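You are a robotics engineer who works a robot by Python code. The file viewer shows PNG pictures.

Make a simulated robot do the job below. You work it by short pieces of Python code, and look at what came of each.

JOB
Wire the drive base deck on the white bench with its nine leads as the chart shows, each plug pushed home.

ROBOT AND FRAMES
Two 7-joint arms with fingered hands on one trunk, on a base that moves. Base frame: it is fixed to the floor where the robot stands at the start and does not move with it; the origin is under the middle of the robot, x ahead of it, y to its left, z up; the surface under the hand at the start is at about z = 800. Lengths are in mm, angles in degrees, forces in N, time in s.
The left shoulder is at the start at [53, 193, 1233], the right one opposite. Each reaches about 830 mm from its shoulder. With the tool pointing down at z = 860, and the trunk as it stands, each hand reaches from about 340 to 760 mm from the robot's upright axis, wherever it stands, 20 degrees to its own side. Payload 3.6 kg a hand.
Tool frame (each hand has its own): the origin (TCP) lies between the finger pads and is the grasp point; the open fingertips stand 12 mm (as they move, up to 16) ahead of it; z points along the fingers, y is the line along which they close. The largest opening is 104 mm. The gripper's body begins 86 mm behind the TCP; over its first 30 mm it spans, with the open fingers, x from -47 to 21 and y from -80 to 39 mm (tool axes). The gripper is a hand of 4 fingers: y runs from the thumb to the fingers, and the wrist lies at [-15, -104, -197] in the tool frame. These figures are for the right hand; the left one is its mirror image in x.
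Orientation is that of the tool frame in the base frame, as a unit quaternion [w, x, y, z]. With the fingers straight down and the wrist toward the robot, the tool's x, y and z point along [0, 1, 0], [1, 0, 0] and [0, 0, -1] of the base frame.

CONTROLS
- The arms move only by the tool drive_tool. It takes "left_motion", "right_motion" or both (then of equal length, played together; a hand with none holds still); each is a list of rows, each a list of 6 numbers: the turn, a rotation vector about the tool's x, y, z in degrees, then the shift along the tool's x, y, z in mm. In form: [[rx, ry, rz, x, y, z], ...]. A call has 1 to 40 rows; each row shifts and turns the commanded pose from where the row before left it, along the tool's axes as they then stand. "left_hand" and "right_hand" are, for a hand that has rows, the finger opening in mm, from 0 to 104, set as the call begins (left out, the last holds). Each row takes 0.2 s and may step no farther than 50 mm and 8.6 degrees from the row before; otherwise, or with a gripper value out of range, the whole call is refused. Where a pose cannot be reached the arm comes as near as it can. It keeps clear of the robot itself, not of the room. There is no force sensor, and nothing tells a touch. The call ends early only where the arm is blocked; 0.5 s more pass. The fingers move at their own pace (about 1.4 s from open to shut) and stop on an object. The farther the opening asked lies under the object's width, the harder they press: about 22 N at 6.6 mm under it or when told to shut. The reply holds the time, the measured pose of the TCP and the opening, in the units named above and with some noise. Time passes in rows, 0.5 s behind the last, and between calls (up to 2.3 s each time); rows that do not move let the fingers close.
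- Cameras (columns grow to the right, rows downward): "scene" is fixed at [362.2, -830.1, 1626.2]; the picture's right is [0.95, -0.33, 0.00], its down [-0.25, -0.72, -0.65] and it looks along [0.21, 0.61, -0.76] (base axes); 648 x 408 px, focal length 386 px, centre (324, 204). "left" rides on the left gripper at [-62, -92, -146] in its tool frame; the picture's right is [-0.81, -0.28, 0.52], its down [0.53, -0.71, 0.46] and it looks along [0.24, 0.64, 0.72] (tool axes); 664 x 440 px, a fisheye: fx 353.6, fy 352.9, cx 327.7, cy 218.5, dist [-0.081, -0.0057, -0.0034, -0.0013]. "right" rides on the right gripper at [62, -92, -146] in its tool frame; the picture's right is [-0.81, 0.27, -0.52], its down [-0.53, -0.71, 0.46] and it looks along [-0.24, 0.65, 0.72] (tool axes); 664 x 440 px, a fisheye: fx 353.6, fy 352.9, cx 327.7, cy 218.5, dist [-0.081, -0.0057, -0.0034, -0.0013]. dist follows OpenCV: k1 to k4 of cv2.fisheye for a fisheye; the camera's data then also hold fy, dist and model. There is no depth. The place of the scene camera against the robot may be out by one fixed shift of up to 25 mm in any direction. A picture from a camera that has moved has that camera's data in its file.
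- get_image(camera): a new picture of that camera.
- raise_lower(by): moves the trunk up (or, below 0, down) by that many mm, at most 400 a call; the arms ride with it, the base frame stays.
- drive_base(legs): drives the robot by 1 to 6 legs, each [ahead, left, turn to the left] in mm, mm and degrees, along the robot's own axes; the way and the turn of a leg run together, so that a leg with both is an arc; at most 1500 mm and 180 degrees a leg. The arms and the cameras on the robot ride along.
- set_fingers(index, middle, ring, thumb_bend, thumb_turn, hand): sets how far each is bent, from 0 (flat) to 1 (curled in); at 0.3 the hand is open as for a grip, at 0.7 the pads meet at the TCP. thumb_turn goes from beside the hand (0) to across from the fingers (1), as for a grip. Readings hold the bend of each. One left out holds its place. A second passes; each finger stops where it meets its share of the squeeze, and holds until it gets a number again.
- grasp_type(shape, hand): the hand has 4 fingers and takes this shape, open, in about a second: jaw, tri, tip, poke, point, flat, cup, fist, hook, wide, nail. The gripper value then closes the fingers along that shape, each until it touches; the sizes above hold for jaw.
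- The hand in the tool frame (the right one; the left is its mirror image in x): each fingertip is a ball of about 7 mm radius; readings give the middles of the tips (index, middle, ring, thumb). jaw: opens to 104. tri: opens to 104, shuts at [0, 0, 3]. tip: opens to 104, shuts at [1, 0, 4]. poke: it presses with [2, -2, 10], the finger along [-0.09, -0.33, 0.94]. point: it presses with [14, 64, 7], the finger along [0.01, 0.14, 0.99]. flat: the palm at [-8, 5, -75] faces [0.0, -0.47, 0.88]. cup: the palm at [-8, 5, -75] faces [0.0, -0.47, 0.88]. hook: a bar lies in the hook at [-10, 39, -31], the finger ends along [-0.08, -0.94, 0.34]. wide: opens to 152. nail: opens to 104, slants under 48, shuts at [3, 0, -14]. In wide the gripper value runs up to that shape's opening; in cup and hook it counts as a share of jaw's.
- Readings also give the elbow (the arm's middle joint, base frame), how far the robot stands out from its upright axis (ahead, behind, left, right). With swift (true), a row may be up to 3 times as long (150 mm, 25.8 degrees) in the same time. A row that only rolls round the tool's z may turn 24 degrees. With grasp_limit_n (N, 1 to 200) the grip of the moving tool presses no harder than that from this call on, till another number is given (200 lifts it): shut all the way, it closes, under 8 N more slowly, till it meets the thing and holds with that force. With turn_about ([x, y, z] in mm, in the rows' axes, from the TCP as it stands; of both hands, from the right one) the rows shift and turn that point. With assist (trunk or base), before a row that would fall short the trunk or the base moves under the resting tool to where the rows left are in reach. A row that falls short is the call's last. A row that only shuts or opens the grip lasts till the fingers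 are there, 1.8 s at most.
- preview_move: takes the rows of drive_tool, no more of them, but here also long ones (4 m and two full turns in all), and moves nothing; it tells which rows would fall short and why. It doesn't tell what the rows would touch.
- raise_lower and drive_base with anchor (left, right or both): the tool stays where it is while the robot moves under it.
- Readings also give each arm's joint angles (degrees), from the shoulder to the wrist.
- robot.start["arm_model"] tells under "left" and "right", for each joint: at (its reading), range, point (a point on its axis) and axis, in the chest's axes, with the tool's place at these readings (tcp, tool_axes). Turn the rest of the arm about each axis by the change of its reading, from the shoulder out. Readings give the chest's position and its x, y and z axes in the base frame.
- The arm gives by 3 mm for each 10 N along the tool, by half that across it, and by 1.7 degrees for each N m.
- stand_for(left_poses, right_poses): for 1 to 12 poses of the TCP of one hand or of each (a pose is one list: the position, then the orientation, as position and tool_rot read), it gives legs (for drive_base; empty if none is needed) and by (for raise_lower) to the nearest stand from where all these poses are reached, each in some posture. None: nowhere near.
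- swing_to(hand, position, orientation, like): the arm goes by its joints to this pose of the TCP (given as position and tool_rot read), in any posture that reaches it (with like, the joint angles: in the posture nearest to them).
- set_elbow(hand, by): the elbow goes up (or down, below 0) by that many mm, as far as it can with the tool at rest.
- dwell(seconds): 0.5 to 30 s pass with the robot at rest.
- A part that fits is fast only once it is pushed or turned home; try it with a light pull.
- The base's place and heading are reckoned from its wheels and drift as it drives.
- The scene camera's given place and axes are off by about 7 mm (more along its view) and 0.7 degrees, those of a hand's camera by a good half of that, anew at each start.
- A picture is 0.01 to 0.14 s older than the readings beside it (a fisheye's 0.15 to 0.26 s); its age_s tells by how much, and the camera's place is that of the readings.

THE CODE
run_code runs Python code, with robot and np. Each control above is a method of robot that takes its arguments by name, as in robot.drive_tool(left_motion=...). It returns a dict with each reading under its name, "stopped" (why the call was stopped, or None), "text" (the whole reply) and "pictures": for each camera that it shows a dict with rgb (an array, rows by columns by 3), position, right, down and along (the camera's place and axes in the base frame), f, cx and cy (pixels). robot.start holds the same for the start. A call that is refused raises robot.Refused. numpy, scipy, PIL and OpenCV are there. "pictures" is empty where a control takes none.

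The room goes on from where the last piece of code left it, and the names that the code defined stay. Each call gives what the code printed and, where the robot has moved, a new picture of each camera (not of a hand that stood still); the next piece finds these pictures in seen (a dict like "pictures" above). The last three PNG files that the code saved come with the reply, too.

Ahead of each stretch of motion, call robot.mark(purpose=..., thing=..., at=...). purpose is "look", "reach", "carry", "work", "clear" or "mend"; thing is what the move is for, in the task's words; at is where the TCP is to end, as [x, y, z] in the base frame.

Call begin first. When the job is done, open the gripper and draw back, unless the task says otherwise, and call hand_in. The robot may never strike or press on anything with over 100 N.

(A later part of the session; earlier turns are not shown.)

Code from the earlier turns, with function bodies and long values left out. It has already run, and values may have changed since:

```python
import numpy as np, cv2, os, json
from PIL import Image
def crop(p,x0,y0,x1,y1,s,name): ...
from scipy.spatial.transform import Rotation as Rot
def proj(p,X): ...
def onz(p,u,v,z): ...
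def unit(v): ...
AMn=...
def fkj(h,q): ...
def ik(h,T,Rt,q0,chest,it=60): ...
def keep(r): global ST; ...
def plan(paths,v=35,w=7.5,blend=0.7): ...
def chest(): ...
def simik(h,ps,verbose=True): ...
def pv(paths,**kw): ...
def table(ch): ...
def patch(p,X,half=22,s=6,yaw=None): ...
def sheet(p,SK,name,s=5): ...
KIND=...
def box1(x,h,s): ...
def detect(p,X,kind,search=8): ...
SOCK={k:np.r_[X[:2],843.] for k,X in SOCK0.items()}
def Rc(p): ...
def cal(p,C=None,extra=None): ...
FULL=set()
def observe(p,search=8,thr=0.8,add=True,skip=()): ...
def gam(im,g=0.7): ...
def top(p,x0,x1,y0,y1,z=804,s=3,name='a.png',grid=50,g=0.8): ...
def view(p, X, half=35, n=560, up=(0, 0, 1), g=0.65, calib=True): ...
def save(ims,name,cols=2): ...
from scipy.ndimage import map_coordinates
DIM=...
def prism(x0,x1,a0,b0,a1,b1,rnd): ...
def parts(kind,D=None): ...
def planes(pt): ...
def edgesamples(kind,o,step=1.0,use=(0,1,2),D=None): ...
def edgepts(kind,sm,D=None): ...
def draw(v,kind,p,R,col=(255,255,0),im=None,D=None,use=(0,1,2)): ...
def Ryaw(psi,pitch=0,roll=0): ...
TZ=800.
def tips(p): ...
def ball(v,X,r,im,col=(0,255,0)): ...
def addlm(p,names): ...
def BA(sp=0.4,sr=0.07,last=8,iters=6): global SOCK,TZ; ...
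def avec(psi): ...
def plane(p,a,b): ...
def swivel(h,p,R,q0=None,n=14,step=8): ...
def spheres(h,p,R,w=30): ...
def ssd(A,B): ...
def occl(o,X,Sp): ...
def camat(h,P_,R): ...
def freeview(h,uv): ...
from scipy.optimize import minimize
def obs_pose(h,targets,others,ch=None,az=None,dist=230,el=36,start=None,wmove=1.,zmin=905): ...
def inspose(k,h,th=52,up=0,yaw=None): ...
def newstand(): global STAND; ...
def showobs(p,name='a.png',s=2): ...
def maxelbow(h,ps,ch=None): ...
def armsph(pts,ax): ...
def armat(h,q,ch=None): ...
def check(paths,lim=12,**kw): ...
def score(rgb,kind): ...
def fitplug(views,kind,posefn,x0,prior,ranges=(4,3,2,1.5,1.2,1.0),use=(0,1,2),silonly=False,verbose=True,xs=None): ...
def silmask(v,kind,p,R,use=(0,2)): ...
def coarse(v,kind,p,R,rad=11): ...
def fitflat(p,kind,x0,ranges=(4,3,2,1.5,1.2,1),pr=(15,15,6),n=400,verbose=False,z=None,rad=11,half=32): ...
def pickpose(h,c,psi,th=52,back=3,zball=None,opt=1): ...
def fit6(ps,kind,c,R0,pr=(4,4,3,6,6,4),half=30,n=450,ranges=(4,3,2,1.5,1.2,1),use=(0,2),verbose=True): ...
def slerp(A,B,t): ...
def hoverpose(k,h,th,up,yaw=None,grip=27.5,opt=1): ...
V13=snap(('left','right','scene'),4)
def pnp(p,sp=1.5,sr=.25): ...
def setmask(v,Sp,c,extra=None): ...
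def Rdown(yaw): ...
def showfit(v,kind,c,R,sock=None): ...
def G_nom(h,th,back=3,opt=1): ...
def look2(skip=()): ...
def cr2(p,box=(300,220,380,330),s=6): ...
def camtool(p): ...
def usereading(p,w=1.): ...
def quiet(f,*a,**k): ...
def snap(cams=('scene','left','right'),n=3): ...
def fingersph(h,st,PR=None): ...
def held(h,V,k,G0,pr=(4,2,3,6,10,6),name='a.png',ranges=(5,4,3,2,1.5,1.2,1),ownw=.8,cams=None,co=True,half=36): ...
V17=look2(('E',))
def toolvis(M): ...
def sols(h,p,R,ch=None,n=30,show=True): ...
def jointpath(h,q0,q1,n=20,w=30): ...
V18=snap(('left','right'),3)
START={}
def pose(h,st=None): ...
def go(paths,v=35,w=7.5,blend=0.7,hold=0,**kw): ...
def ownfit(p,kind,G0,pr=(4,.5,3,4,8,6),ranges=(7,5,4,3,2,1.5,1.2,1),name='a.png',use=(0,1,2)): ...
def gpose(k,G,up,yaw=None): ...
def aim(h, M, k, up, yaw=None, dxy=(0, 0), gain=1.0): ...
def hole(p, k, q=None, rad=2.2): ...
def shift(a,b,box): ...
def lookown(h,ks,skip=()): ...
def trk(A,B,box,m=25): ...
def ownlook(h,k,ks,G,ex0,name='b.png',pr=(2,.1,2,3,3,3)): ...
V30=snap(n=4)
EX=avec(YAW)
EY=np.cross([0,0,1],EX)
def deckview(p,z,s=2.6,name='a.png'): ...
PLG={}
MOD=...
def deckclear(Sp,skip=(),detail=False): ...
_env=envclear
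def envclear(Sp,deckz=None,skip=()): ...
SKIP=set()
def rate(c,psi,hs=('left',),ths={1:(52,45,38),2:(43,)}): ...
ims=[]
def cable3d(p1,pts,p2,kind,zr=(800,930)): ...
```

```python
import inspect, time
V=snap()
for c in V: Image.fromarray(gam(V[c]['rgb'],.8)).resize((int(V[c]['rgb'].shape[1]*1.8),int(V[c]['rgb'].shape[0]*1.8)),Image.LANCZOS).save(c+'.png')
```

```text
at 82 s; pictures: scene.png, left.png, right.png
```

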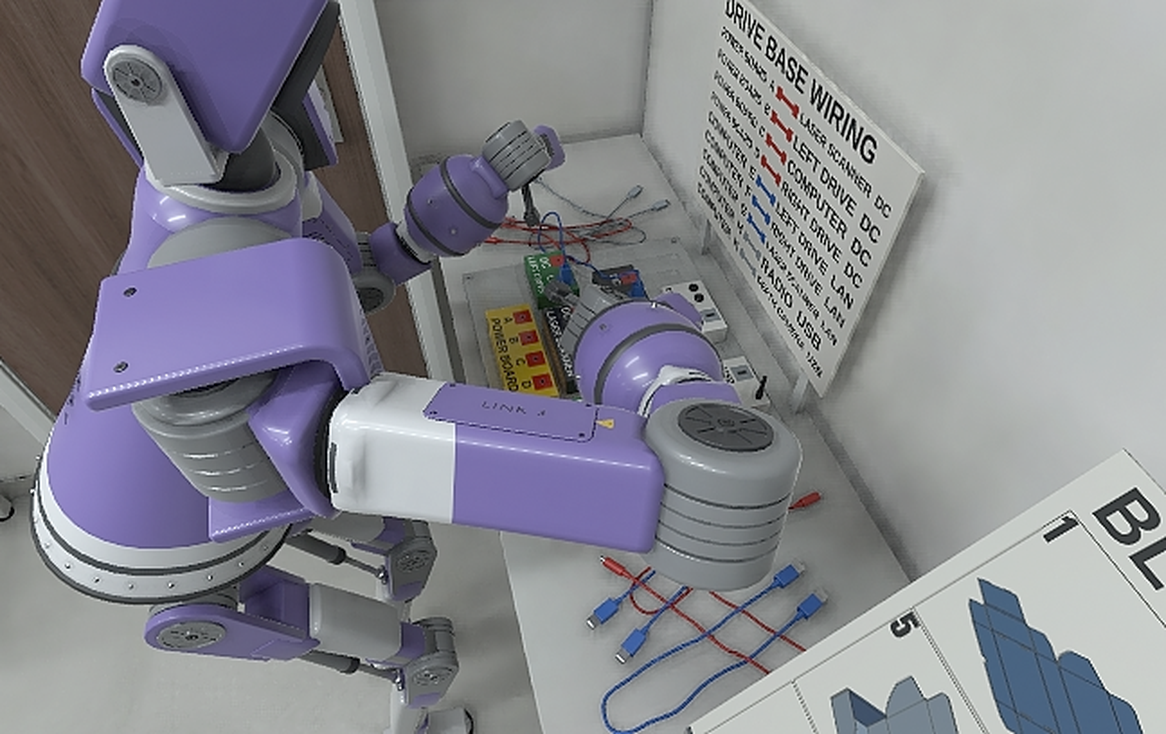

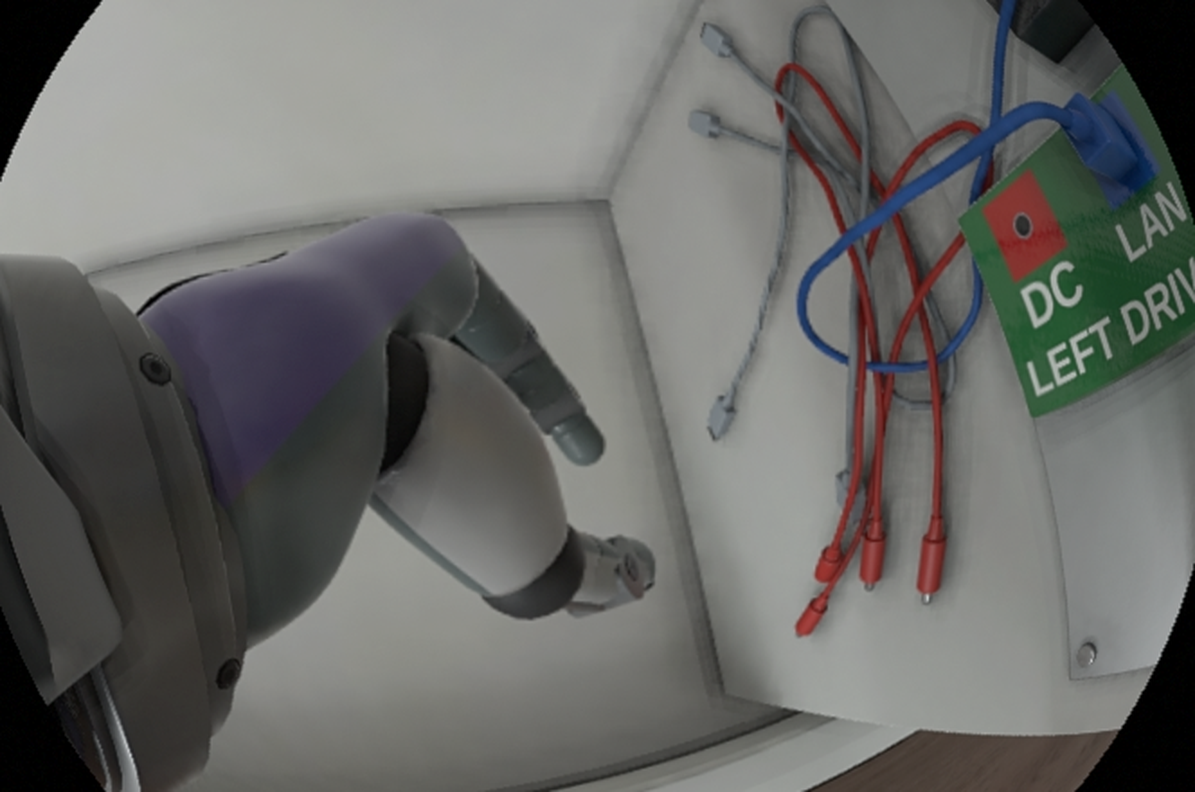

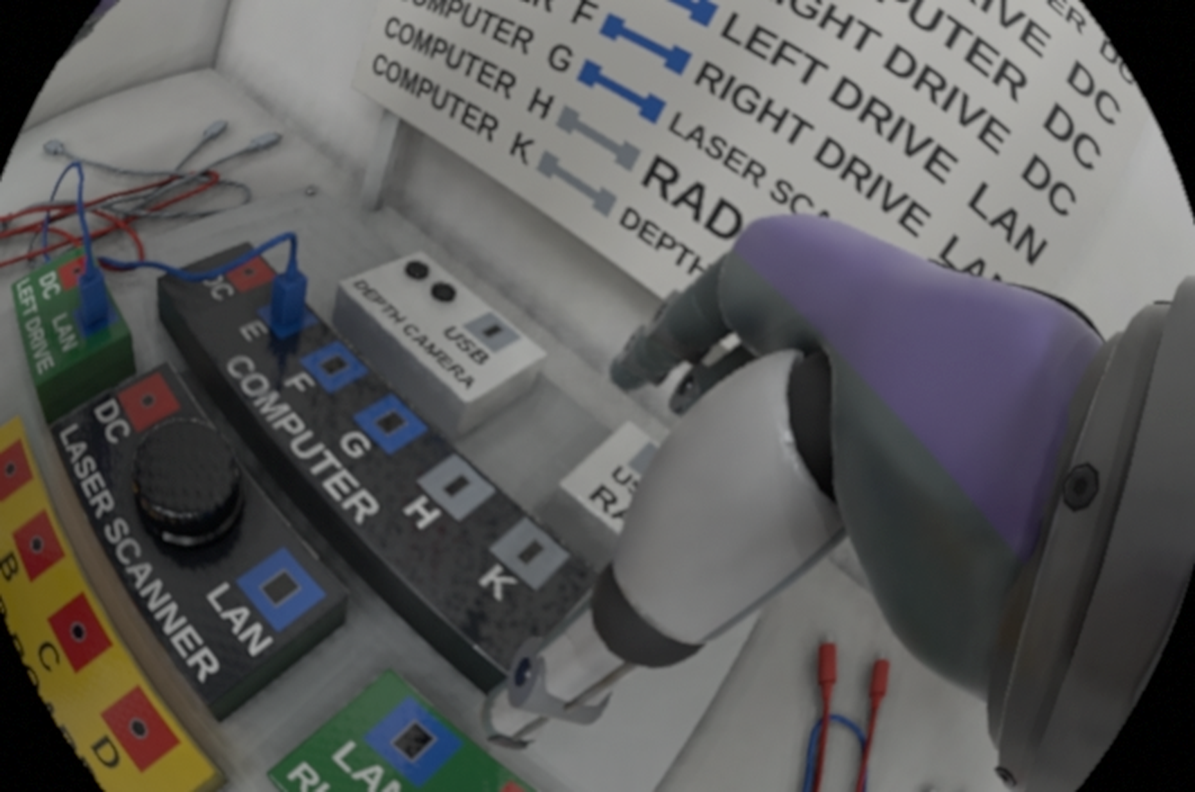

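```python
cp,C=chest();print(cp,C.round(2))
def best(h,pk,ch,n=12):
    o=sols(h,*pk,ch=ch,n=n,show=False);o=[x for x in o if x[1][1]<85]
    if not o: return 'none'
    b=max(o,key=lambda x:min(x[0],x[3],40)-.01*abs(x[1][5]));return 'm%.0f %s elb%s clr%d'%(b[0],b[1].round().astype(int).tolist(),b[2].round().astype(int).tolist(),b[3])
PS={'R4b':150,'R4a':142,'R3b':121,'R3a':125}
for dy in (0,130,220):
    ch=(cp+[0,dy,0],C);print('dy',dy)
    for nm in ('R4b','R3b'):
        print(' ',nm,'L1',best('left',pickpose('left',PLG[nm][0],PS[nm],th=30,opt=1),ch),'| R2',best('right',pickpose('right',PLG[nm][0],PS[nm],th=38,opt=2),ch))
    for nm,c,psi in (('G1a',(647,310,805),103),('G2a',(818,208,805),35),('G2b',(848,153,805),12)):
        print(' ',nm,'L1',best('left',pickpose('left',c,psi,th=45,opt=1),ch),'| L2',best('left',pickpose('left',c,psi,th=43,opt=2),ch))
```

```text
[ 214.4 -294.3 1237.3] [[ 0.93  0.01  0.38]
 [-0.    1.   -0.  ]
 [-0.38  0.    0.93]]
dy 0
  R4b L1 m24 [100, 64, -123, 106, -135, 91, -70] elb[387, 167, 1181] clr92 | R2 none
  R3b L1 m36 [-7, 62, 4, 108, 8, -71, 52] elb[190, 175, 1090] clr51 | R2 none
  G1a L1 m44 [34, 21, 24, 77, -18, -50, -19] elb[319, 21, 954] clr69 | L2 none
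  G2a L1 m35 [61, 44, -33, 37, 109, -32, -125] elb[401, 104, 1063] clr116 | L2 none
  G2b L1 none | L2 m13 [97, 28, -134, 44, -132, 51, -1] elb[504, 27, 1135] clr70
dy 130
  R4b L1 m8 [23, -15, 9, 110, 119, 95, -154] elb[267, -46, 927] clr51 | R2 m7 [61, -16, -65, 52, 70, -49, -5] elb[426, -246, 1011] clr36
  R3b L1 m22 [8, 4, 18, 122, -26, -79, 5] elb[186, 61, 922] clr90 | R2 none
  G1a L1 m8 [42, -15, 44, 94, -40, -44, -41] elb[358, -35, 949] clr51 | L2 none
  G2a L1 m29 [49, 6, 30, 69, 34, -56, -112] elb[395, 76, 965] clr76 | L2 m16 [70, -7, 31, 32, -85, -68, 149] elb[483, 3, 1041] clr26
  G2b L1 m48 [76, 44, -77, 50, -38, 27, 42] elb[437, 224, 1092] clr43 | L2 m14 [71, 22, -62, 52, -2, -78, 158] elb[467, 118, 1041] clr49
dy 220
  R4b L1 m15 [107, 25, -132, 107, 72, -97, 140] elb[522, 231, 1182] clr43 | R2 m18 [100, -4, -129, 74, -4, 12, 133] elb[530, -224, 1144] clr55
  R3b L1 m19 [7, -3, 4, 125, -40, -83, 11] elb[178, 107, 922] clr89 | R2 m13 [75, -10, -103, 74, 22, -32, 96] elb[470, -187, 1042] clr72
  G1a L1 m10 [30, -13, 20, 99, -49, -57, -17] elb[304, 59, 930] clr59 | L2 none
  G2a L1 m24 [43, 1, 17, 78, 26, -51, -97] elb[371, 134, 948] clr66 | L2 m15 [72, -8, -1, 25, 120, 81, -20] elb[487, 75, 1051] clr48
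  G2b L1 m44 [52, 21, -13, 62, 63, -46, -109] elb[407, 222, 990] clr7 | L2 m24 [63, 2, -31, 47, -34, -79, 148] elb[455, 113, 1008] clr32
at 82 s; pictures: none, as the robot has not moved
```

```python
def fkw(h,q,ch=None):
    cp,C=ch or chest();p,R,_,_=fkj(h,q);return C@p+cp,C@R
def obs_joint(h,targets,others,q0=None,ch=None,az=80,dist=240,el=36,wq=1.,zmin=900,mlim=0,envlim=30,waz=25):
    ch=ch or chest();q0=np.array(ST[h+'_joint angles'] if q0 is None else q0,float);rng=AMn[h]['rng']
    def cost(x,rep=False):
        q=q0+x*10;p,R=fkw(h,q,ch);c=camat(h,p,R);Sp=spheres(h,p,R,ST[h+'_gripper_width']);A=armat(h,q,ch);J=wq*.01*x@x;info=[]
        J+=np.sum((np.maximum(0,mlim-np.minimum(q-rng[:,0],rng[:,1]-q))/.7)**2)
        for X in targets:
            d=X-c['position'];L=np.linalg.norm(d);a=np.degrees(np.arctan2(d[1],d[0]));e=-np.degrees(np.arcsin(d[2]/L));uv=proj(c,X);fv=freeview(h,uv)
            J+=(((L-dist)/70)**2+((a-az)/waz)**2+((e-el)/8)**2+(max(0,45-fv)/12)**2)/len(targets);info.append((round(L),round(a),round(e),uv.round().tolist()))
        cl=envclear(Sp,zmin);J+=sum((max(0,(5 if k=='deck' else 35)-v)/6)**2 for k,v in cl.items())
        ca=envclear(A,zmin);J+=sum((max(0,envlim-v)/4)**2 for k,v in ca.items())
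        dd=min(ssd(np.r_[Sp,A],o) for o in others);J+=(max(0,45-dd)/6)**2
        if rep: print('q',q.round(),'tcp',p.round(),'cam',c['position'].round(),info,cl,ca,'other',round(dd),'J %.1f'%J)
        return J
    o=minimize(cost,np.zeros(7),method='Powell',options=dict(xtol=1e-2,ftol=1e-4));cost(o.x,True);q=q0+o.x*10;return q,fkw(h,q,ch)
oth=[]
for k,yw in (('LDDC',45),('B',20),('A',20),('LSDC',20)):
    hp=hoverpose(k,'left',30,10,yw);print(k,yw,best('left',hp,chest()),deckclear(spheres('left',*hoverpose(k,'left',30,-14,yw),12),detail=True));oth.append(spheres('left',*hp,12))
print(ST['right_joint angles'],envclear(armat('right',ST['right_joint angles'])))
qo,po=obs_joint('right',[SOCK[k] for k in ('LDDC','B','A','LSDC')],oth,az=70,mlim=1,envlim=16)
```

```text
LDDC 45 m27 [-13, 39, 13, 117, 27, -18, 84] elb[120, 98, 1017] clr90 (4, 'mod', 1)
B 20 m15 [-22, 48, -1, 129, 26, -9, 77] elb[107, 129, 1059] clr72 (-4, 'mod', 7)
A 20 m19 [-28, 56, 4, 125, -138, 1, -112] elb[120, 157, 1096] clr69 (4, 'mod', 1)
LSDC 20 m27 [3, 61, -19, 117, 6, -8, 112] elb[210, 167, 1071] clr52 (-24, 'LDLAN', 9)
[-66.6, 146.5, 62.0, 121.3, 21.1, -52.6, 104.8] {'left': 794, 'door': 701, 'back': 266, 'chart': 233, 'poster': 15, 'bench': 265, 'deck': 237}
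q [-65. 147.  60. 130.   4. -51.  71.] tcp [ 613. -263.  961.] cam [ 458. -322. 1038.] [(424, 67, 28, [181.0, 85.0]), (282, 75, 45, [87.0, 141.0]), (314, 77, 39, [101.0, 106.0]), (331, 57, 37, [171.0, 161.0])] {'left': 607, 'door': 567, 'back': 238, 'chart': 195, 'poster': 306, 'bench': 129, 'deck': 31} {'left': 794, 'door': 691, 'back': 283, 'chart': 261, 'poster': 14, 'bench': 271, 'deck': 182} other 136 J 4.2
at 82 s; pictures: none, as the robot has not moved
```

```python
V=look2();print(V['right']['obs'].keys(),V['left']['obs'].keys())
save([view(V['right'],SOCK['LDDC']+[0,0,15],40,600)['rgb'],view(V['right'],SOCK['B']+[0,0,15],40,600)['rgb']],'a.png')
qo,po=obs_joint('right',[SOCK[k] for k in ('LDDC','B','A','LSDC')],oth,az=80,mlim=0,envlim=14,waz=60,dist=200,zmin=880,el=38)
```

```text
dict_keys(['B', 'C', 'D', 'LSDC', 'LSLAN', 'F', 'G', 'H', 'K', 'DEP']) dict_keys(['LDDC'])
q [-66. 147.  56. 128.   8. -50.  93.] tcp [ 602. -274.  921.] cam [ 463. -310. 1036.] [(412, 67, 28, [153.0, 85.0]), (271, 75, 46, [85.0, 184.0]), (303, 77, 40, [84.0, 145.0]), (320, 56, 38, [175.0, 159.0])] {'left': 632, 'door': 593, 'back': 232, 'chart': 190, 'poster': 300, 'bench': 92, 'deck': 14} {'left': 798, 'door': 694, 'back': 280, 'chart': 258, 'poster': 14, 'bench': 252, 'deck': 184} other 133 J 4.6
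at 82 s; pictures: a.png
```

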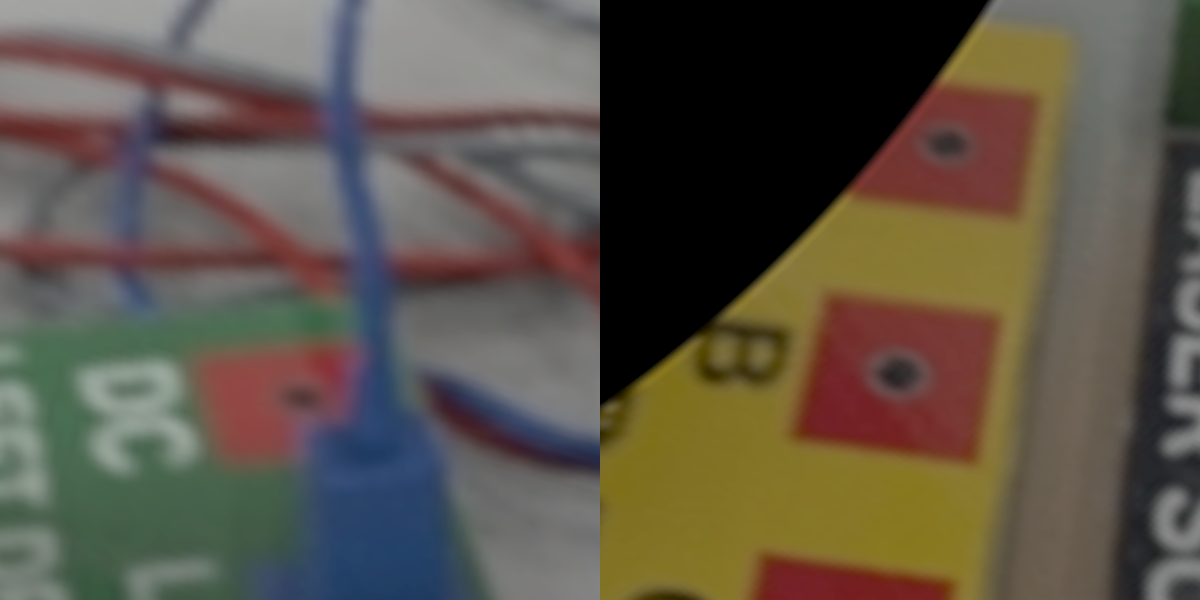

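```python
q0=np.array(ST['right_joint angles'])
for q2 in (100,95,90,85,80,70):
    q=np.array([20,q2,-25,125,21,-53,105.]);A=armat('right',q);i=np.argmin(A[:,1]-A[:,3]);print(q2,A[i].round(),'tcp',fkw('right',q)[0].round(), 'elbow',(chest()[1]@fkj('right',q)[2][3]+chest()[0]).round())
def fam(h,pk,ch,q0,n=10,step=7):
    q,e,pts=ik(h,*pk,q0,ch,100);out=[(q,e,pts)]
    for sg in (1,-1):
        qq=q.copy();prev=None
        for i in range(n):
            t,r_,pp,ax=fkj(h,qq);J=np.vstack([np.cross(ax,t-pp).T,200*ax.T]);nv=np.linalg.svd(J)[2][-1]
            nv=nv*(np.sign(nv@prev) if prev is not None else sg);prev=nv
            qq,e,pts=ik(h,*pk,qq+step*nv*2,ch,30)
            if e>1: break
            out.append((qq,e,pts)) if sg==1 else out.insert(0,(qq,e,pts))
    for q,e,pts in out[::2]: print('   ',q.round(),'e %.1f'%e,'elbow',pts[3].round(),min(envclear(armat(h,q,ch)).values()))
for dy in (0,110):
    ch=(cp+[0,dy,0],C)
    for nm in ('R4b','R4a'):
        print(dy,nm);fam('left',pickpose('left',PLG[nm][0],PS[nm],th=32,opt=1),ch,ST['left_joint angles'],n=6)
print(ST['left_elbow'],ST['text'][-900:])
```

```text
100 [ 238. -804. 1231.   66.] tcp [ 625. -734.  970.] elbow [ 258. -797. 1271.]
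95 [ 237. -803. 1204.   66.] tcp [ 625. -712.  949.] elbow [ 257. -799. 1244.]
90 [ 277. -799. 1256.   66.] tcp [ 624. -688.  931.] elbow [ 256. -799. 1216.]
85 [ 276. -801. 1229.   66.] tcp [ 624. -662.  915.] elbow [ 255. -797. 1189.]
80 [ 275. -799. 1202.   66.] tcp [ 623. -635.  901.] elbow [ 254. -792. 1162.]
70 [ 273. -790. 1148.   66.] tcp [ 623. -579.  880.] elbow [ 252. -776. 1111.]
0 R4b
    [ 40. -21.  45. 105. -63. -70.   4.] e 0.0 elbow [ 347. -193.  952.] 46
    [ 41. -21.  46. 105. -63. -69.   3.] e 0.2 elbow [ 349. -195.  953.] 47
    [ 32. -10.  31. 105. -54. -83.  12.] e 0.0 elbow [ 309. -139.  928.] 37
    [ 25.   4.  18. 105. -43. -95.  22.] e 0.2 elbow [279. -71. 921.] 41
    [  22.   18.    6.  105.  -30. -104.   35.] e 0.0 elbow [264.  -1. 935.] 63
    [  22.   32.   -6.  105.  -15. -110.   49.] e 0.0 elbow [264.  62. 964.] 84
    [  26.   45.  -19.  105.   -1. -112.   64.] e 0.0 elbow [ 277.  111. 1003.] 78
0 R4a
    [ 48. -21.  58. 103. -57. -58. -13.] e 0.0 elbow [ 378. -190.  966.] 54
    [ 41. -16.  48. 103. -54. -65.  -7.] e 0.0 elbow [ 351. -166.  946.] 44
    [ 31.  -5.  34. 103. -46. -77.   4.] e 0.0 elbow [ 307. -111.  925.] 40
    [ 24.   9.  21. 103. -35. -88.  16.] e 0.1 elbow [273. -43. 924.] 58
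    [ 20.  24.   9. 103. -23. -96.  30.] e 0.0 elbow [255.  27. 945.] 81
    [  20.   38.   -4.  103.  -10. -100.   45.] e 0.0 elbow [253.  88. 982.] 95
    [  23.   51.  -18.  103.    3. -101.   60.] e 0.1 elbow [ 266.  135. 1027.] 60
110 R4b
    [ 27. -21.  18. 109. -66. -87.  20.] e 0.0 elbow [284. -94. 938.] 46
    [ 27. -21.  18. 109. -66. -87.  20.] e 0.0 elbow [284. -94. 938.] 46
    [ 26. -20.  18. 109. -65. -88.  21.] e 0.0 elbow [282. -89. 936.] 45
    [  23.   -5.    5.  109.  -54. -102.   29.] e 0.0 elbow [269. -16. 919.] 50
    [  23.    9.   -6.  109.  -41. -113.   39.] e 0.1 elbow [270.  52. 922.] 67
    [  23.    8.   -6.  109.  -42. -113.   39.] e 0.0 elbow [269.  50. 921.] 66
    [  23.    8.   -6.  109.  -42. -113.   39.] e 0.0 elbow [269.  50. 921.] 66
110 R4a
    [ 28. -21.  26. 110. -61. -77.   9.] e 0.0 elbow [291. -90. 938.] 50
    [ 28. -21.  26. 110. -60. -77.   9.] e 0.0 elbow [291. -90. 938.] 50
    [ 26. -15.  21. 110. -57. -83.  12.] e 0.0 elbow [280. -64. 928.] 52
    [ 22.  -0.   8. 110. -47. -96.  22.] e 0.1 elbow [262.  11. 918.] 66
    [  21.   15.   -3.  110.  -34. -106.   35.] e 0.0 elbow [259.  85. 927.] 72
    [  24.   28.  -15.  110.  -20. -113.   49.] e 0.0 elbow [271. 150. 953.] 35
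    [  24.   28.  -15.  110.  -20. -113.   49.] e 0.0 elbow [270. 149. 952.] 35
[296.0, -23.8, 935.6] 58, 1.0]
left_fingertips: [[-0.6, 23.2, 4.2], [9.5, -3.8, -47.1], [25.1, -7.6, -54.9], [0.7, -23.2, 3.8]]
left_joint angles: [28.4, 14.9, 1.4, 124.5, -39.4, -100.9, -13.5]
left_elbow: [296.0, -23.8, 935.6]
right_position: [646.6, -284.6, 930.1]
right_tool_rot: [-0.027, 0.575, 0.808, 0.129]
right_gripper_width: 104.1
right_shape: tip
right_bend: [0.3, 0.93, 0.95, 0.3, 0.97]
right_fingertips: [[0.2, 58.3, 1.8], [-9.6, -3.9, -46.4], [-24.7, -6.3, -54.6], [-0.4, -59.8, 2.6]]
right_joint angles: [-66.6, 146.5, 62.0, 121.3, 21.1, -52.6, 104.8]
right_elbow: [505.1, -640.3, 1221.1]
left joints allow a turn about the tool's z of: [40.0, -190.0]
trunk travel left (down, up): [-458.0, 79.0]
robot x, y, heading: [181.4, -296.4, -0.2]
stands out: [533.0, 260.0, 438.0, 415.0]
chest position: [214.4, -294.3, 1237.3]
chest axes: [[0.9259, -0.0047, -0.3779], [0.0051, 1.0, 0.0], [0.3779, -0.0019, 0.9259]]
at 82 s; pictures: none, as the robot has not moved
```

```python
SKIP=set()
TH=30
pk=pickpose('left',PLG['R4b'][0],150,th=TH,opt=1,back=2)
print('cam at pick',camat('left',*pk)['position'],deckclear(spheres('left',*pk,26),detail=True))
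path={'left':[(pk[0]+[0,0,28],pk[1])]}
if check(path,v=28,w=6):
    robot.mark(purpose='reach',thing='red lead plug for LEFT DRIVE DC',at=pk[0].round().tolist())
    r=go(path,v=28,w=6,hold=1,left_hand=27)
```

```text
cam at pick [584.1    5.53 907.52] (11, 'LDLAN', 13)
left max err 0.0 q end [ 26.   4.  19. 110. -42. -98.  18.] elbow [283. -69. 922.] wrist [ 542.   15. 1018.]
  clear {'left': 237, 'door': 180, 'back': 261, 'chart': 218, 'poster': 572, 'bench': 26, 'deck': 34} q6 max 100 worst elbow y 181
rows 10 between arms 165
left at [520.8 146.5 841. ] err [ 0.42 -2.06  0.92] 0.34 deg w 26.3 q [ 26.   4.  19. 110. -42. -98.  18.] elbow [282.8, -67.1, 921.4] t 84.7
at 85 s; pictures: scene, left
```

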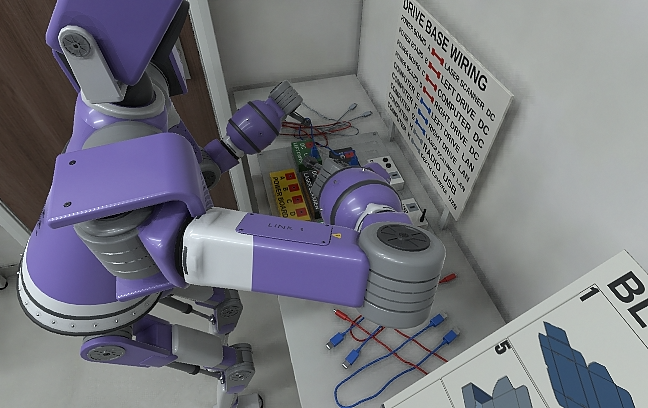

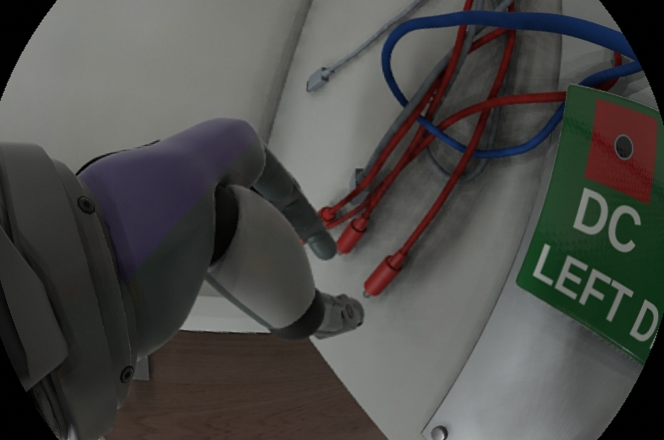

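```python
V=snap(('left',),4);p=V['left'];V31=V
x,im,c=fitflat(p,'DC',(517,150,150),rad=5,n=600,half=30);print(x,c)
V30['left'].setdefault('ex',None)
c6,R6,vs,ims=fit6([p,V30['left']],'DC',c,Ryaw(x[2]),pr=(4,4,1.5,6,4,1),n=600);print(c6,R6[:,0])
save([im]+ims,'a.png',3)
Image.fromarray(gam(p['rgb'],.75)[0:330,300:664]).resize((1092,990),Image.LANCZOS).save('b.png')
print(camtool(p)[0],pose('left')[0], hole(p,'LDDC'),proj(cal(p),SOCK['LDDC']))
```

```text
[520.65 144.46 149.69] [520.65 144.46 807.15]
x [-0.71  1.71 -1.47 -0.57  2.66  2.78] 
sd [0.26 0.58 0.52 0.34 0.44 0.82] inl [106, 28] med res 0.50
[519.95 146.16 805.67] [-0.86  0.51 -0.05]
[520.18 145.84 840.65] [520.38 148.56 840.08] [623.39 146.78] [617.75 152.98]
at 85 s; pictures: a.png, b.png
```

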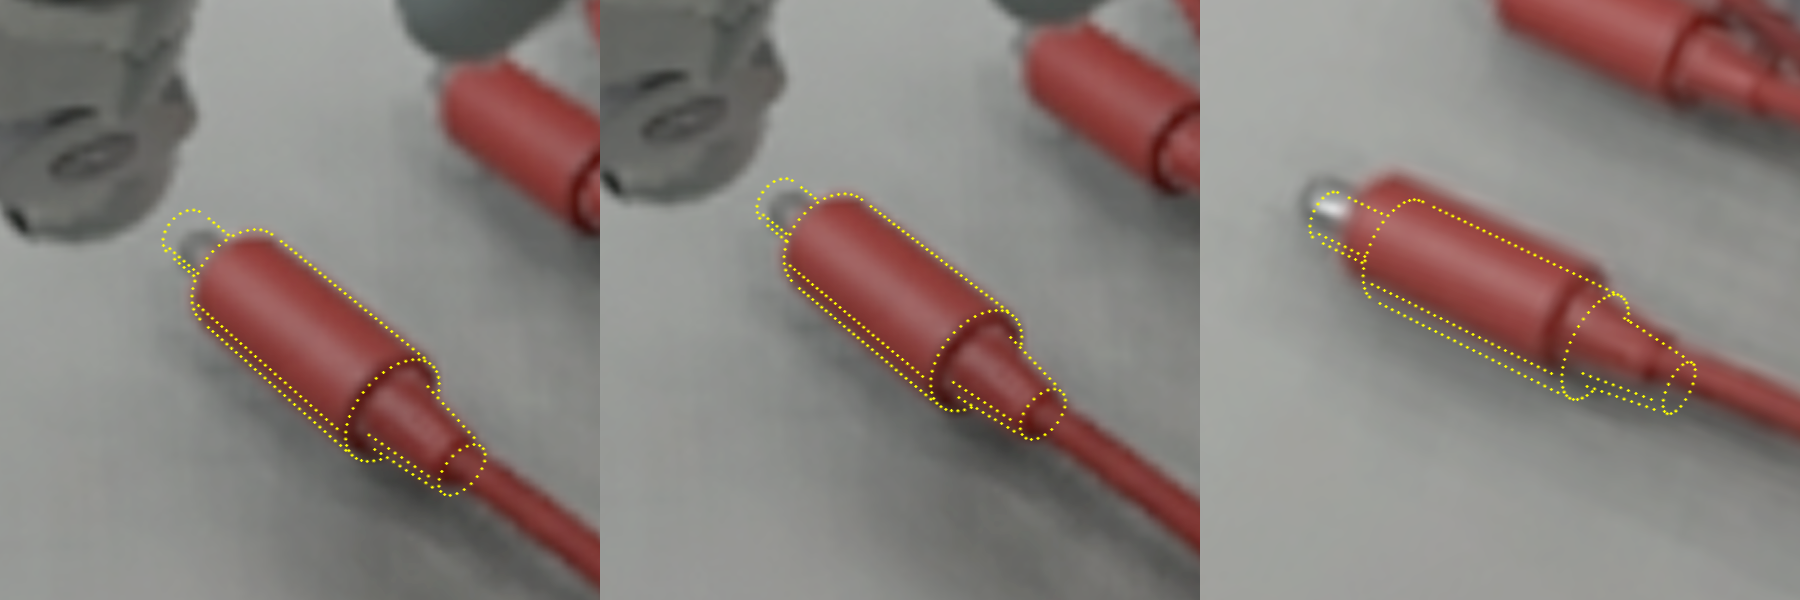

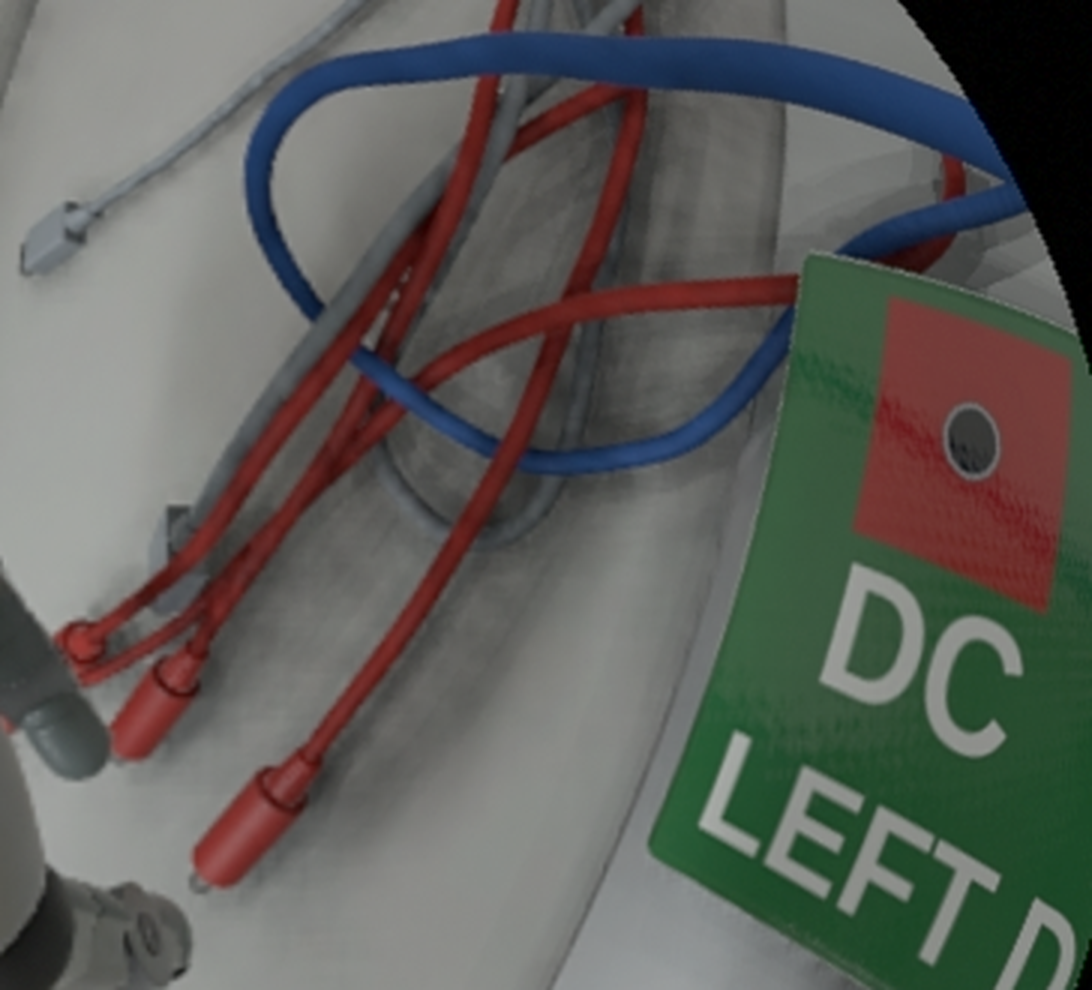

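```python
START['left']=camtool(p)
pk=pickpose('left',(520.3,145.3,807),149.6,th=TH,opt=1,back=2,zball=TZ+7.2)
path={'left':[pk]}
if check(path,v=10,w=3):
    r=go(path,v=10,w=3,hold=1)
    Vb=snap(('left',),2)
    r=keep(robot.drive_tool(left_motion=[[0]*6],left_hand=0));print(ST['left_gripper_width'],ST['left_fingertips'],ST['left_position'])
    Vc=snap(('left',),3)
    save([view(Vb['left'],pk[0],30,600)['rgb'],view(Vc['left'],pk[0],30,600)['rgb']],'a.png')
```

```text
left max err 0.2 q end [ 25.   3.  18. 106. -42. -94.  22.] elbow [276. -74. 920.] wrist [544.  10. 990.]
  clear {'left': 240, 'door': 183, 'back': 287, 'chart': 243, 'poster': 569, 'bench': -2, 'deck': 7} q6 max 99 worst elbow y 180
rows 5 between arms 203
left at [524.9 144.6 813.7] err [1.37 1.2  2.02] 0.08 deg w 26.3 q [ 24.   8.  14. 106. -38. -97.  26.] elbow [270.6, -52.7, 924.5] t 86.1
4.7 [[-1.4, 12.7, 4.7], [9.5, -3.8, -47.1], [25.1, -7.6, -54.9], [-0.1, -10.6, 3.1]] [525.2, 145.0, 814.2]
at 87 s; pictures: scene, left, a.png
```

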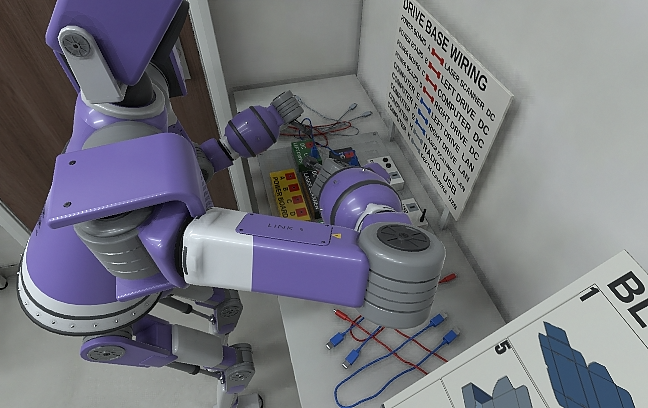

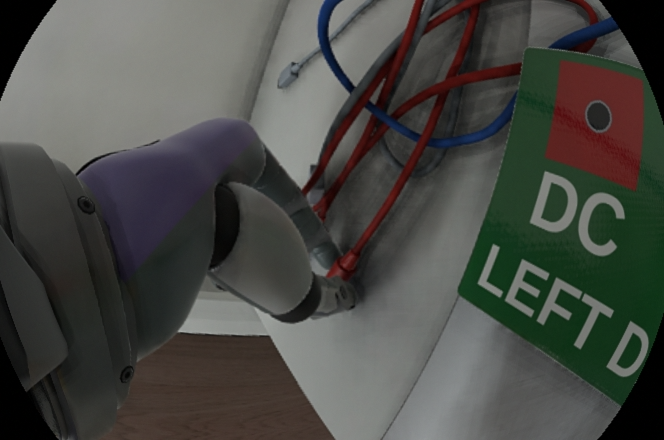

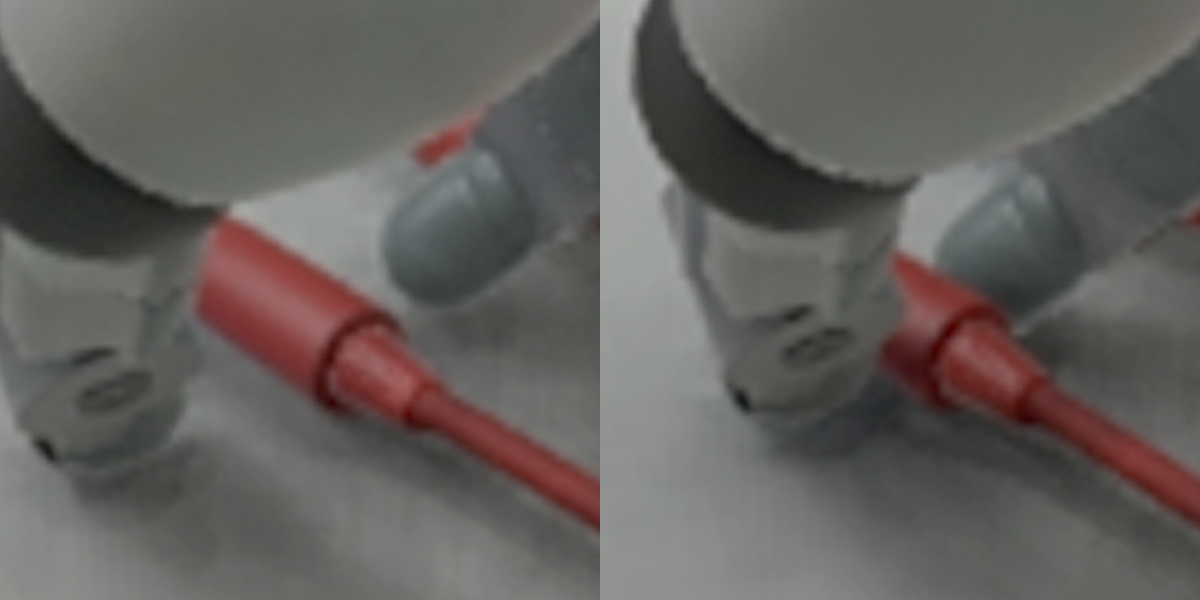

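```python
V=snap(('left',),5);p=V['left'];print(p['st']['left_gripper_width'],p['st']['left_fingertips'],p['st']['left_position'],p['st']['left_bend'],camtool(p)[0])
G0=G_nom('left',TH,2,1);print(G0[0],G0[1][:,0])
G0=(G0[0]+[-.8,0,1.5],G0[1])
G=ownfit(p,'DC',G0,pr=(4,1,4,6,8,1),use=(0,2))
Image.fromarray(gam(p['rgb'],.6)[215:335,270:410]).resize((1120,960),Image.BICUBIC).save('b.png')
```

```text
4.7 [[-1.4, 12.7, 4.7], [9.5, -3.8, -47.1], [25.1, -7.6, -54.9], [-0.1, -10.6, 3.1]] [525.2, 145.0, 814.2] [0.64, 0.93, 0.95, 0.69, 1.0] [524.58 144.34 813.43]
[1.73 0.8  4.  ] [0.87 0.   0.5 ]
x [ 1.51 -0.43  1.19 -1.75 -0.89 -0.  ] 
sd [0.74 0.59 0.6  0.94 0.94 0.99] inl [68] med res 0.41
G [1.64 0.37 7.28] axis [ 0.86 -0.03  0.51] y [0.03 1.   0.02]
at 87 s; pictures: a.png, b.png
```

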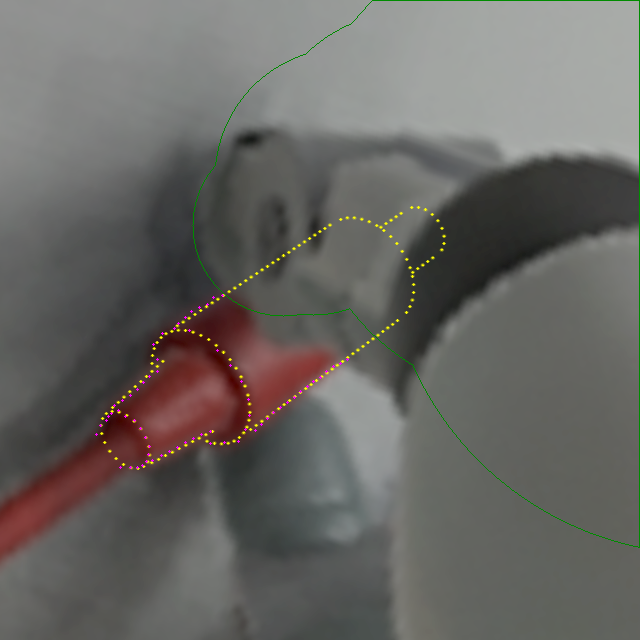

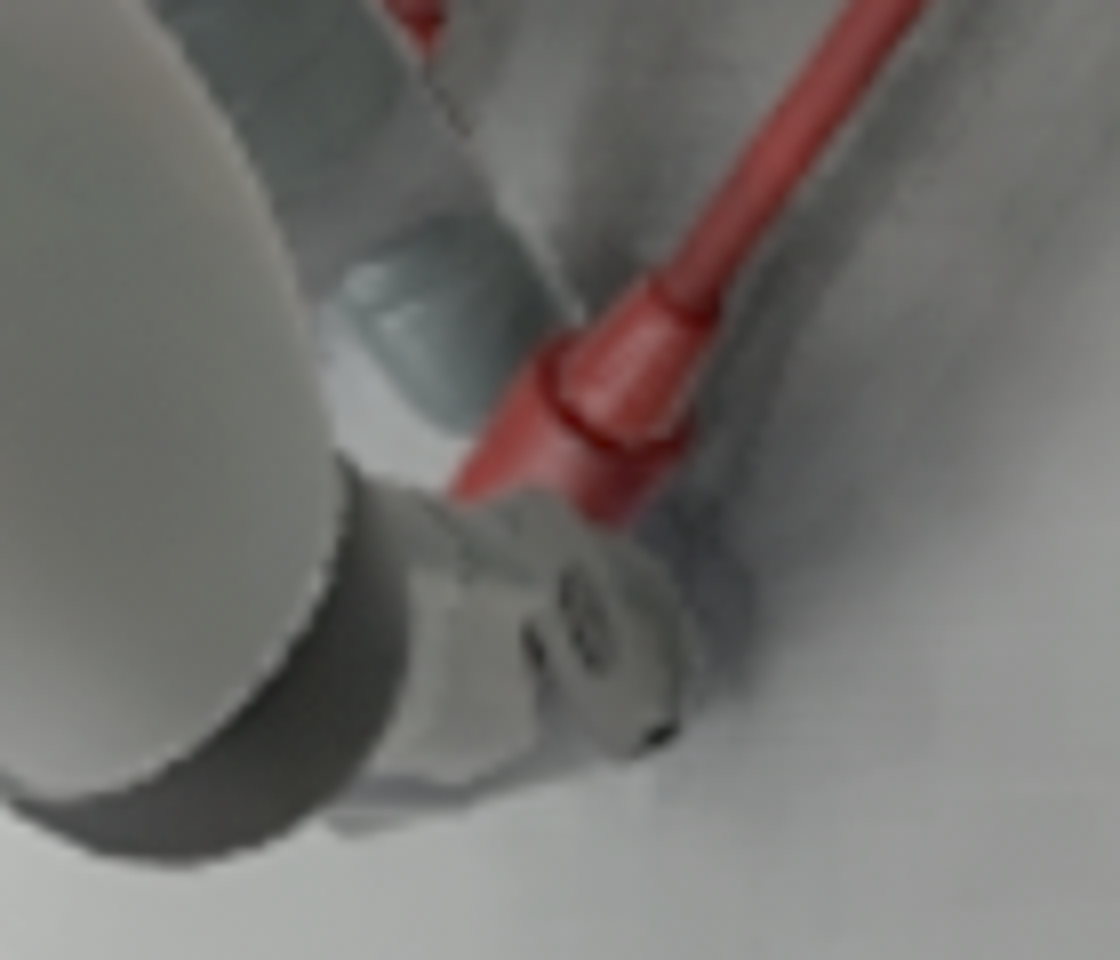

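```python
G_R4b=G
P_,R_=pose('left')
robot.mark(purpose='carry',thing='red lead plug to LEFT DRIVE DC',at=(SOCK['LDDC']+[0,0,45]).round().tolist())
path={'left':[(P_+[0,0,22],R_)]}
r=go(path,v=9,w=3,hold=0)
V=snap(('left',),4);p=V['left']
G=ownfit(p,'DC',G_R4b,pr=(4,1,4,8,10,1),use=(0,2))
```

```text
left at [524.2 142.9 834.7] err [ 0.67 -0.5   1.02] 0.08 deg w 7.3 q [  25.    8.   15.  110.  -38. -100.   23.] elbow [276.7, -47.2, 923.1] t 88.6
x [-0.9  -0.31 -0.25  1.76  1.72 -0.42] 
sd [0.7  0.64 0.63 0.82 0.88 0.99] inl [65] med res 0.62
G [0.99 0.08 6.6 ] axis [0.87 0.   0.49] y [ 0.    1.   -0.01]
at 89 s; pictures: scene, left, a.png
```

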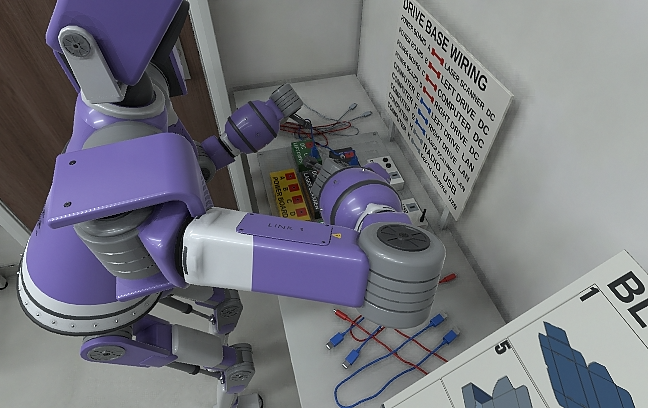

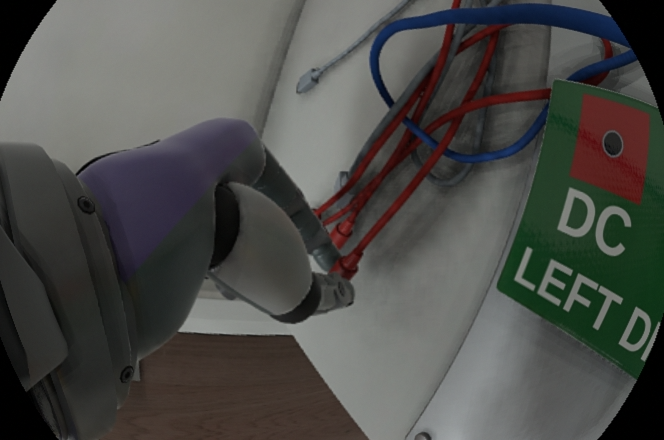

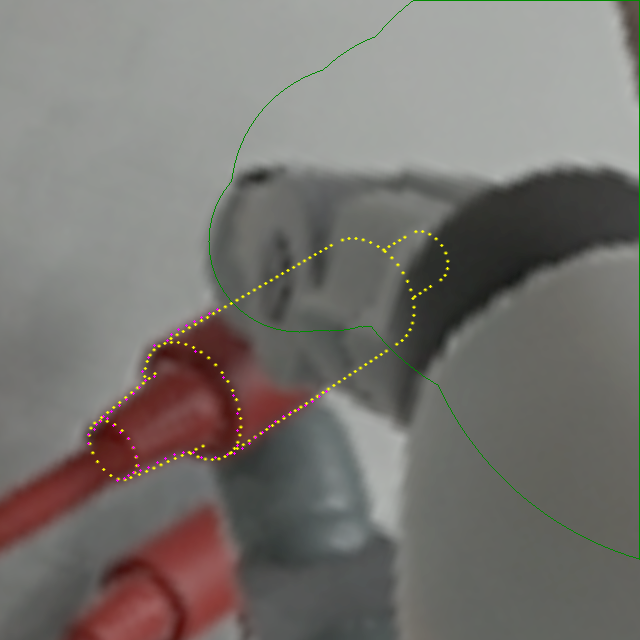

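```python
G_R4b=G
def Gdc(G):
    a=G[1][:,0];y=unit(np.array([0,1,0.])-a*a[1]);return G[0],np.c_[a,y,np.cross(a,y)]
def dcpose(k,G,up,yaw):
    # yaw: azimuth of the tool's y
    G=Gdc(G);y=avec(yaw);a=np.array([0,0,-1.]);Rp=np.c_[a,y,np.cross(a,y)];R=Rp@G[1].T;c=SOCK[k]+[0,0,up+DIM['DC']['L']/2+DIM['DC']['l']];return c-R@G[0],R
DY=125;ch2=(cp+[0,DY,0],C)
pre=dcpose('LDDC',G,28,55);pre=(pre[0]+[-32,14,0],pre[1]);P_,R_=pose('left')
mid=(P_+[8,-22,50],slerp(R_,pre[1],.35))
path={'left':[mid,pre]};print(check(path,v=25,w=6.5))
m,ps=plan(path,v=25,w=6.5);q=simik('left',ps['left'])[-1][0]
for dy in np.linspace(0,DY,6)[1:]:
    q,e,pts=ik('left',*pre,q,(cp+[0,dy,0],C),30)
print(q.round(),pts[3].round(),envclear(armat('left',q,ch2)))
oth=[np.r_[spheres('left',*dcpose('LDDC',G,u,55),12),armat('left',q,ch2)] for u in (0,30)]
print(deckclear(spheres('left',*dcpose('LDDC',G,-13,55),10),detail=True))
for q0 in ([60,40,-50,110,30,-40,60],[30,50,-10,120,0,-40,0],[90,40,-90,120,30,-40,100]):
    qo,po=obs_joint('right',[SOCK['LDDC']],oth,q0=q0,ch=ch2,az=65,mlim=20,envlim=50,waz=15,dist=200,zmin=885,el=32,wq=.3)
```

```text
left max err 0.1 q end [ 11. -17.  52. 126.  50. -61.  16.] elbow [ 193. -173.  927.] wrist [362.  57. 976.]
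  clear {'left': 243, 'door': 179, 'back': 288, 'chart': 244, 'poster': 505, 'bench': 21, 'deck': 29} q6 max 100 worst elbow y 212
rows 16 between arms 210
True
left max err 0.1 q end [ 11. -17.  52. 126.  50. -61.  16.] elbow [ 193. -173.  927.] wrist [362.  57. 976.]
[ -8. -21.  20. 135.  28. -39.  33.] [107. -79. 962.] {'left': 344, 'door': 201, 'back': 532, 'chart': 488, 'poster': 619, 'bench': 137, 'deck': 157}
(2, 'mod', 1)
q [ 50.  34. -50. 110.  30. -40.  60.] tcp [ 676. -147.  912.] cam [ 562. -208. 1042.] [(310, 79, 41, [114.0, 335.0])] {'left': 535, 'door': 515, 'back': 140, 'chart': 98, 'poster': 382, 'bench': 87, 'deck': 4} {'left': 709, 'door': 614, 'back': 294, 'chart': 252, 'poster': 131, 'bench': 104, 'deck': 53} other 150 J 4.6
q [ 30.  -3. -19. 122. -36. -48.  -9.] tcp [ 744. -293. 1049.] cam [ 579. -215. 1028.] [(304, 84, 38, [109.0, 90.0])] {'left': 605, 'door': 535, 'back': 89, 'chart': 47, 'poster': 412, 'bench': 199, 'deck': 116} {'left': 632, 'door': 514, 'back': 343, 'chart': 301, 'poster': 308, 'bench': 80, 'deck': 48} other 108 J 4.8
q [  99.   18. -114.  104.  -14.  -51.   59.] tcp [703. -62. 921.] cam [ 533. -126.  944.] [(196, 64, 32, [128.0, 86.0])] {'left': 399, 'door': 418, 'back': 168, 'chart': 124, 'poster': 511, 'bench': 88, 'deck': 5} {'left': 588, 'door': 507, 'back': 265, 'chart': 223, 'poster': 220, 'bench': 189, 'deck': 105} other 87 J 0.2
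at 89 s; pictures: scene
```

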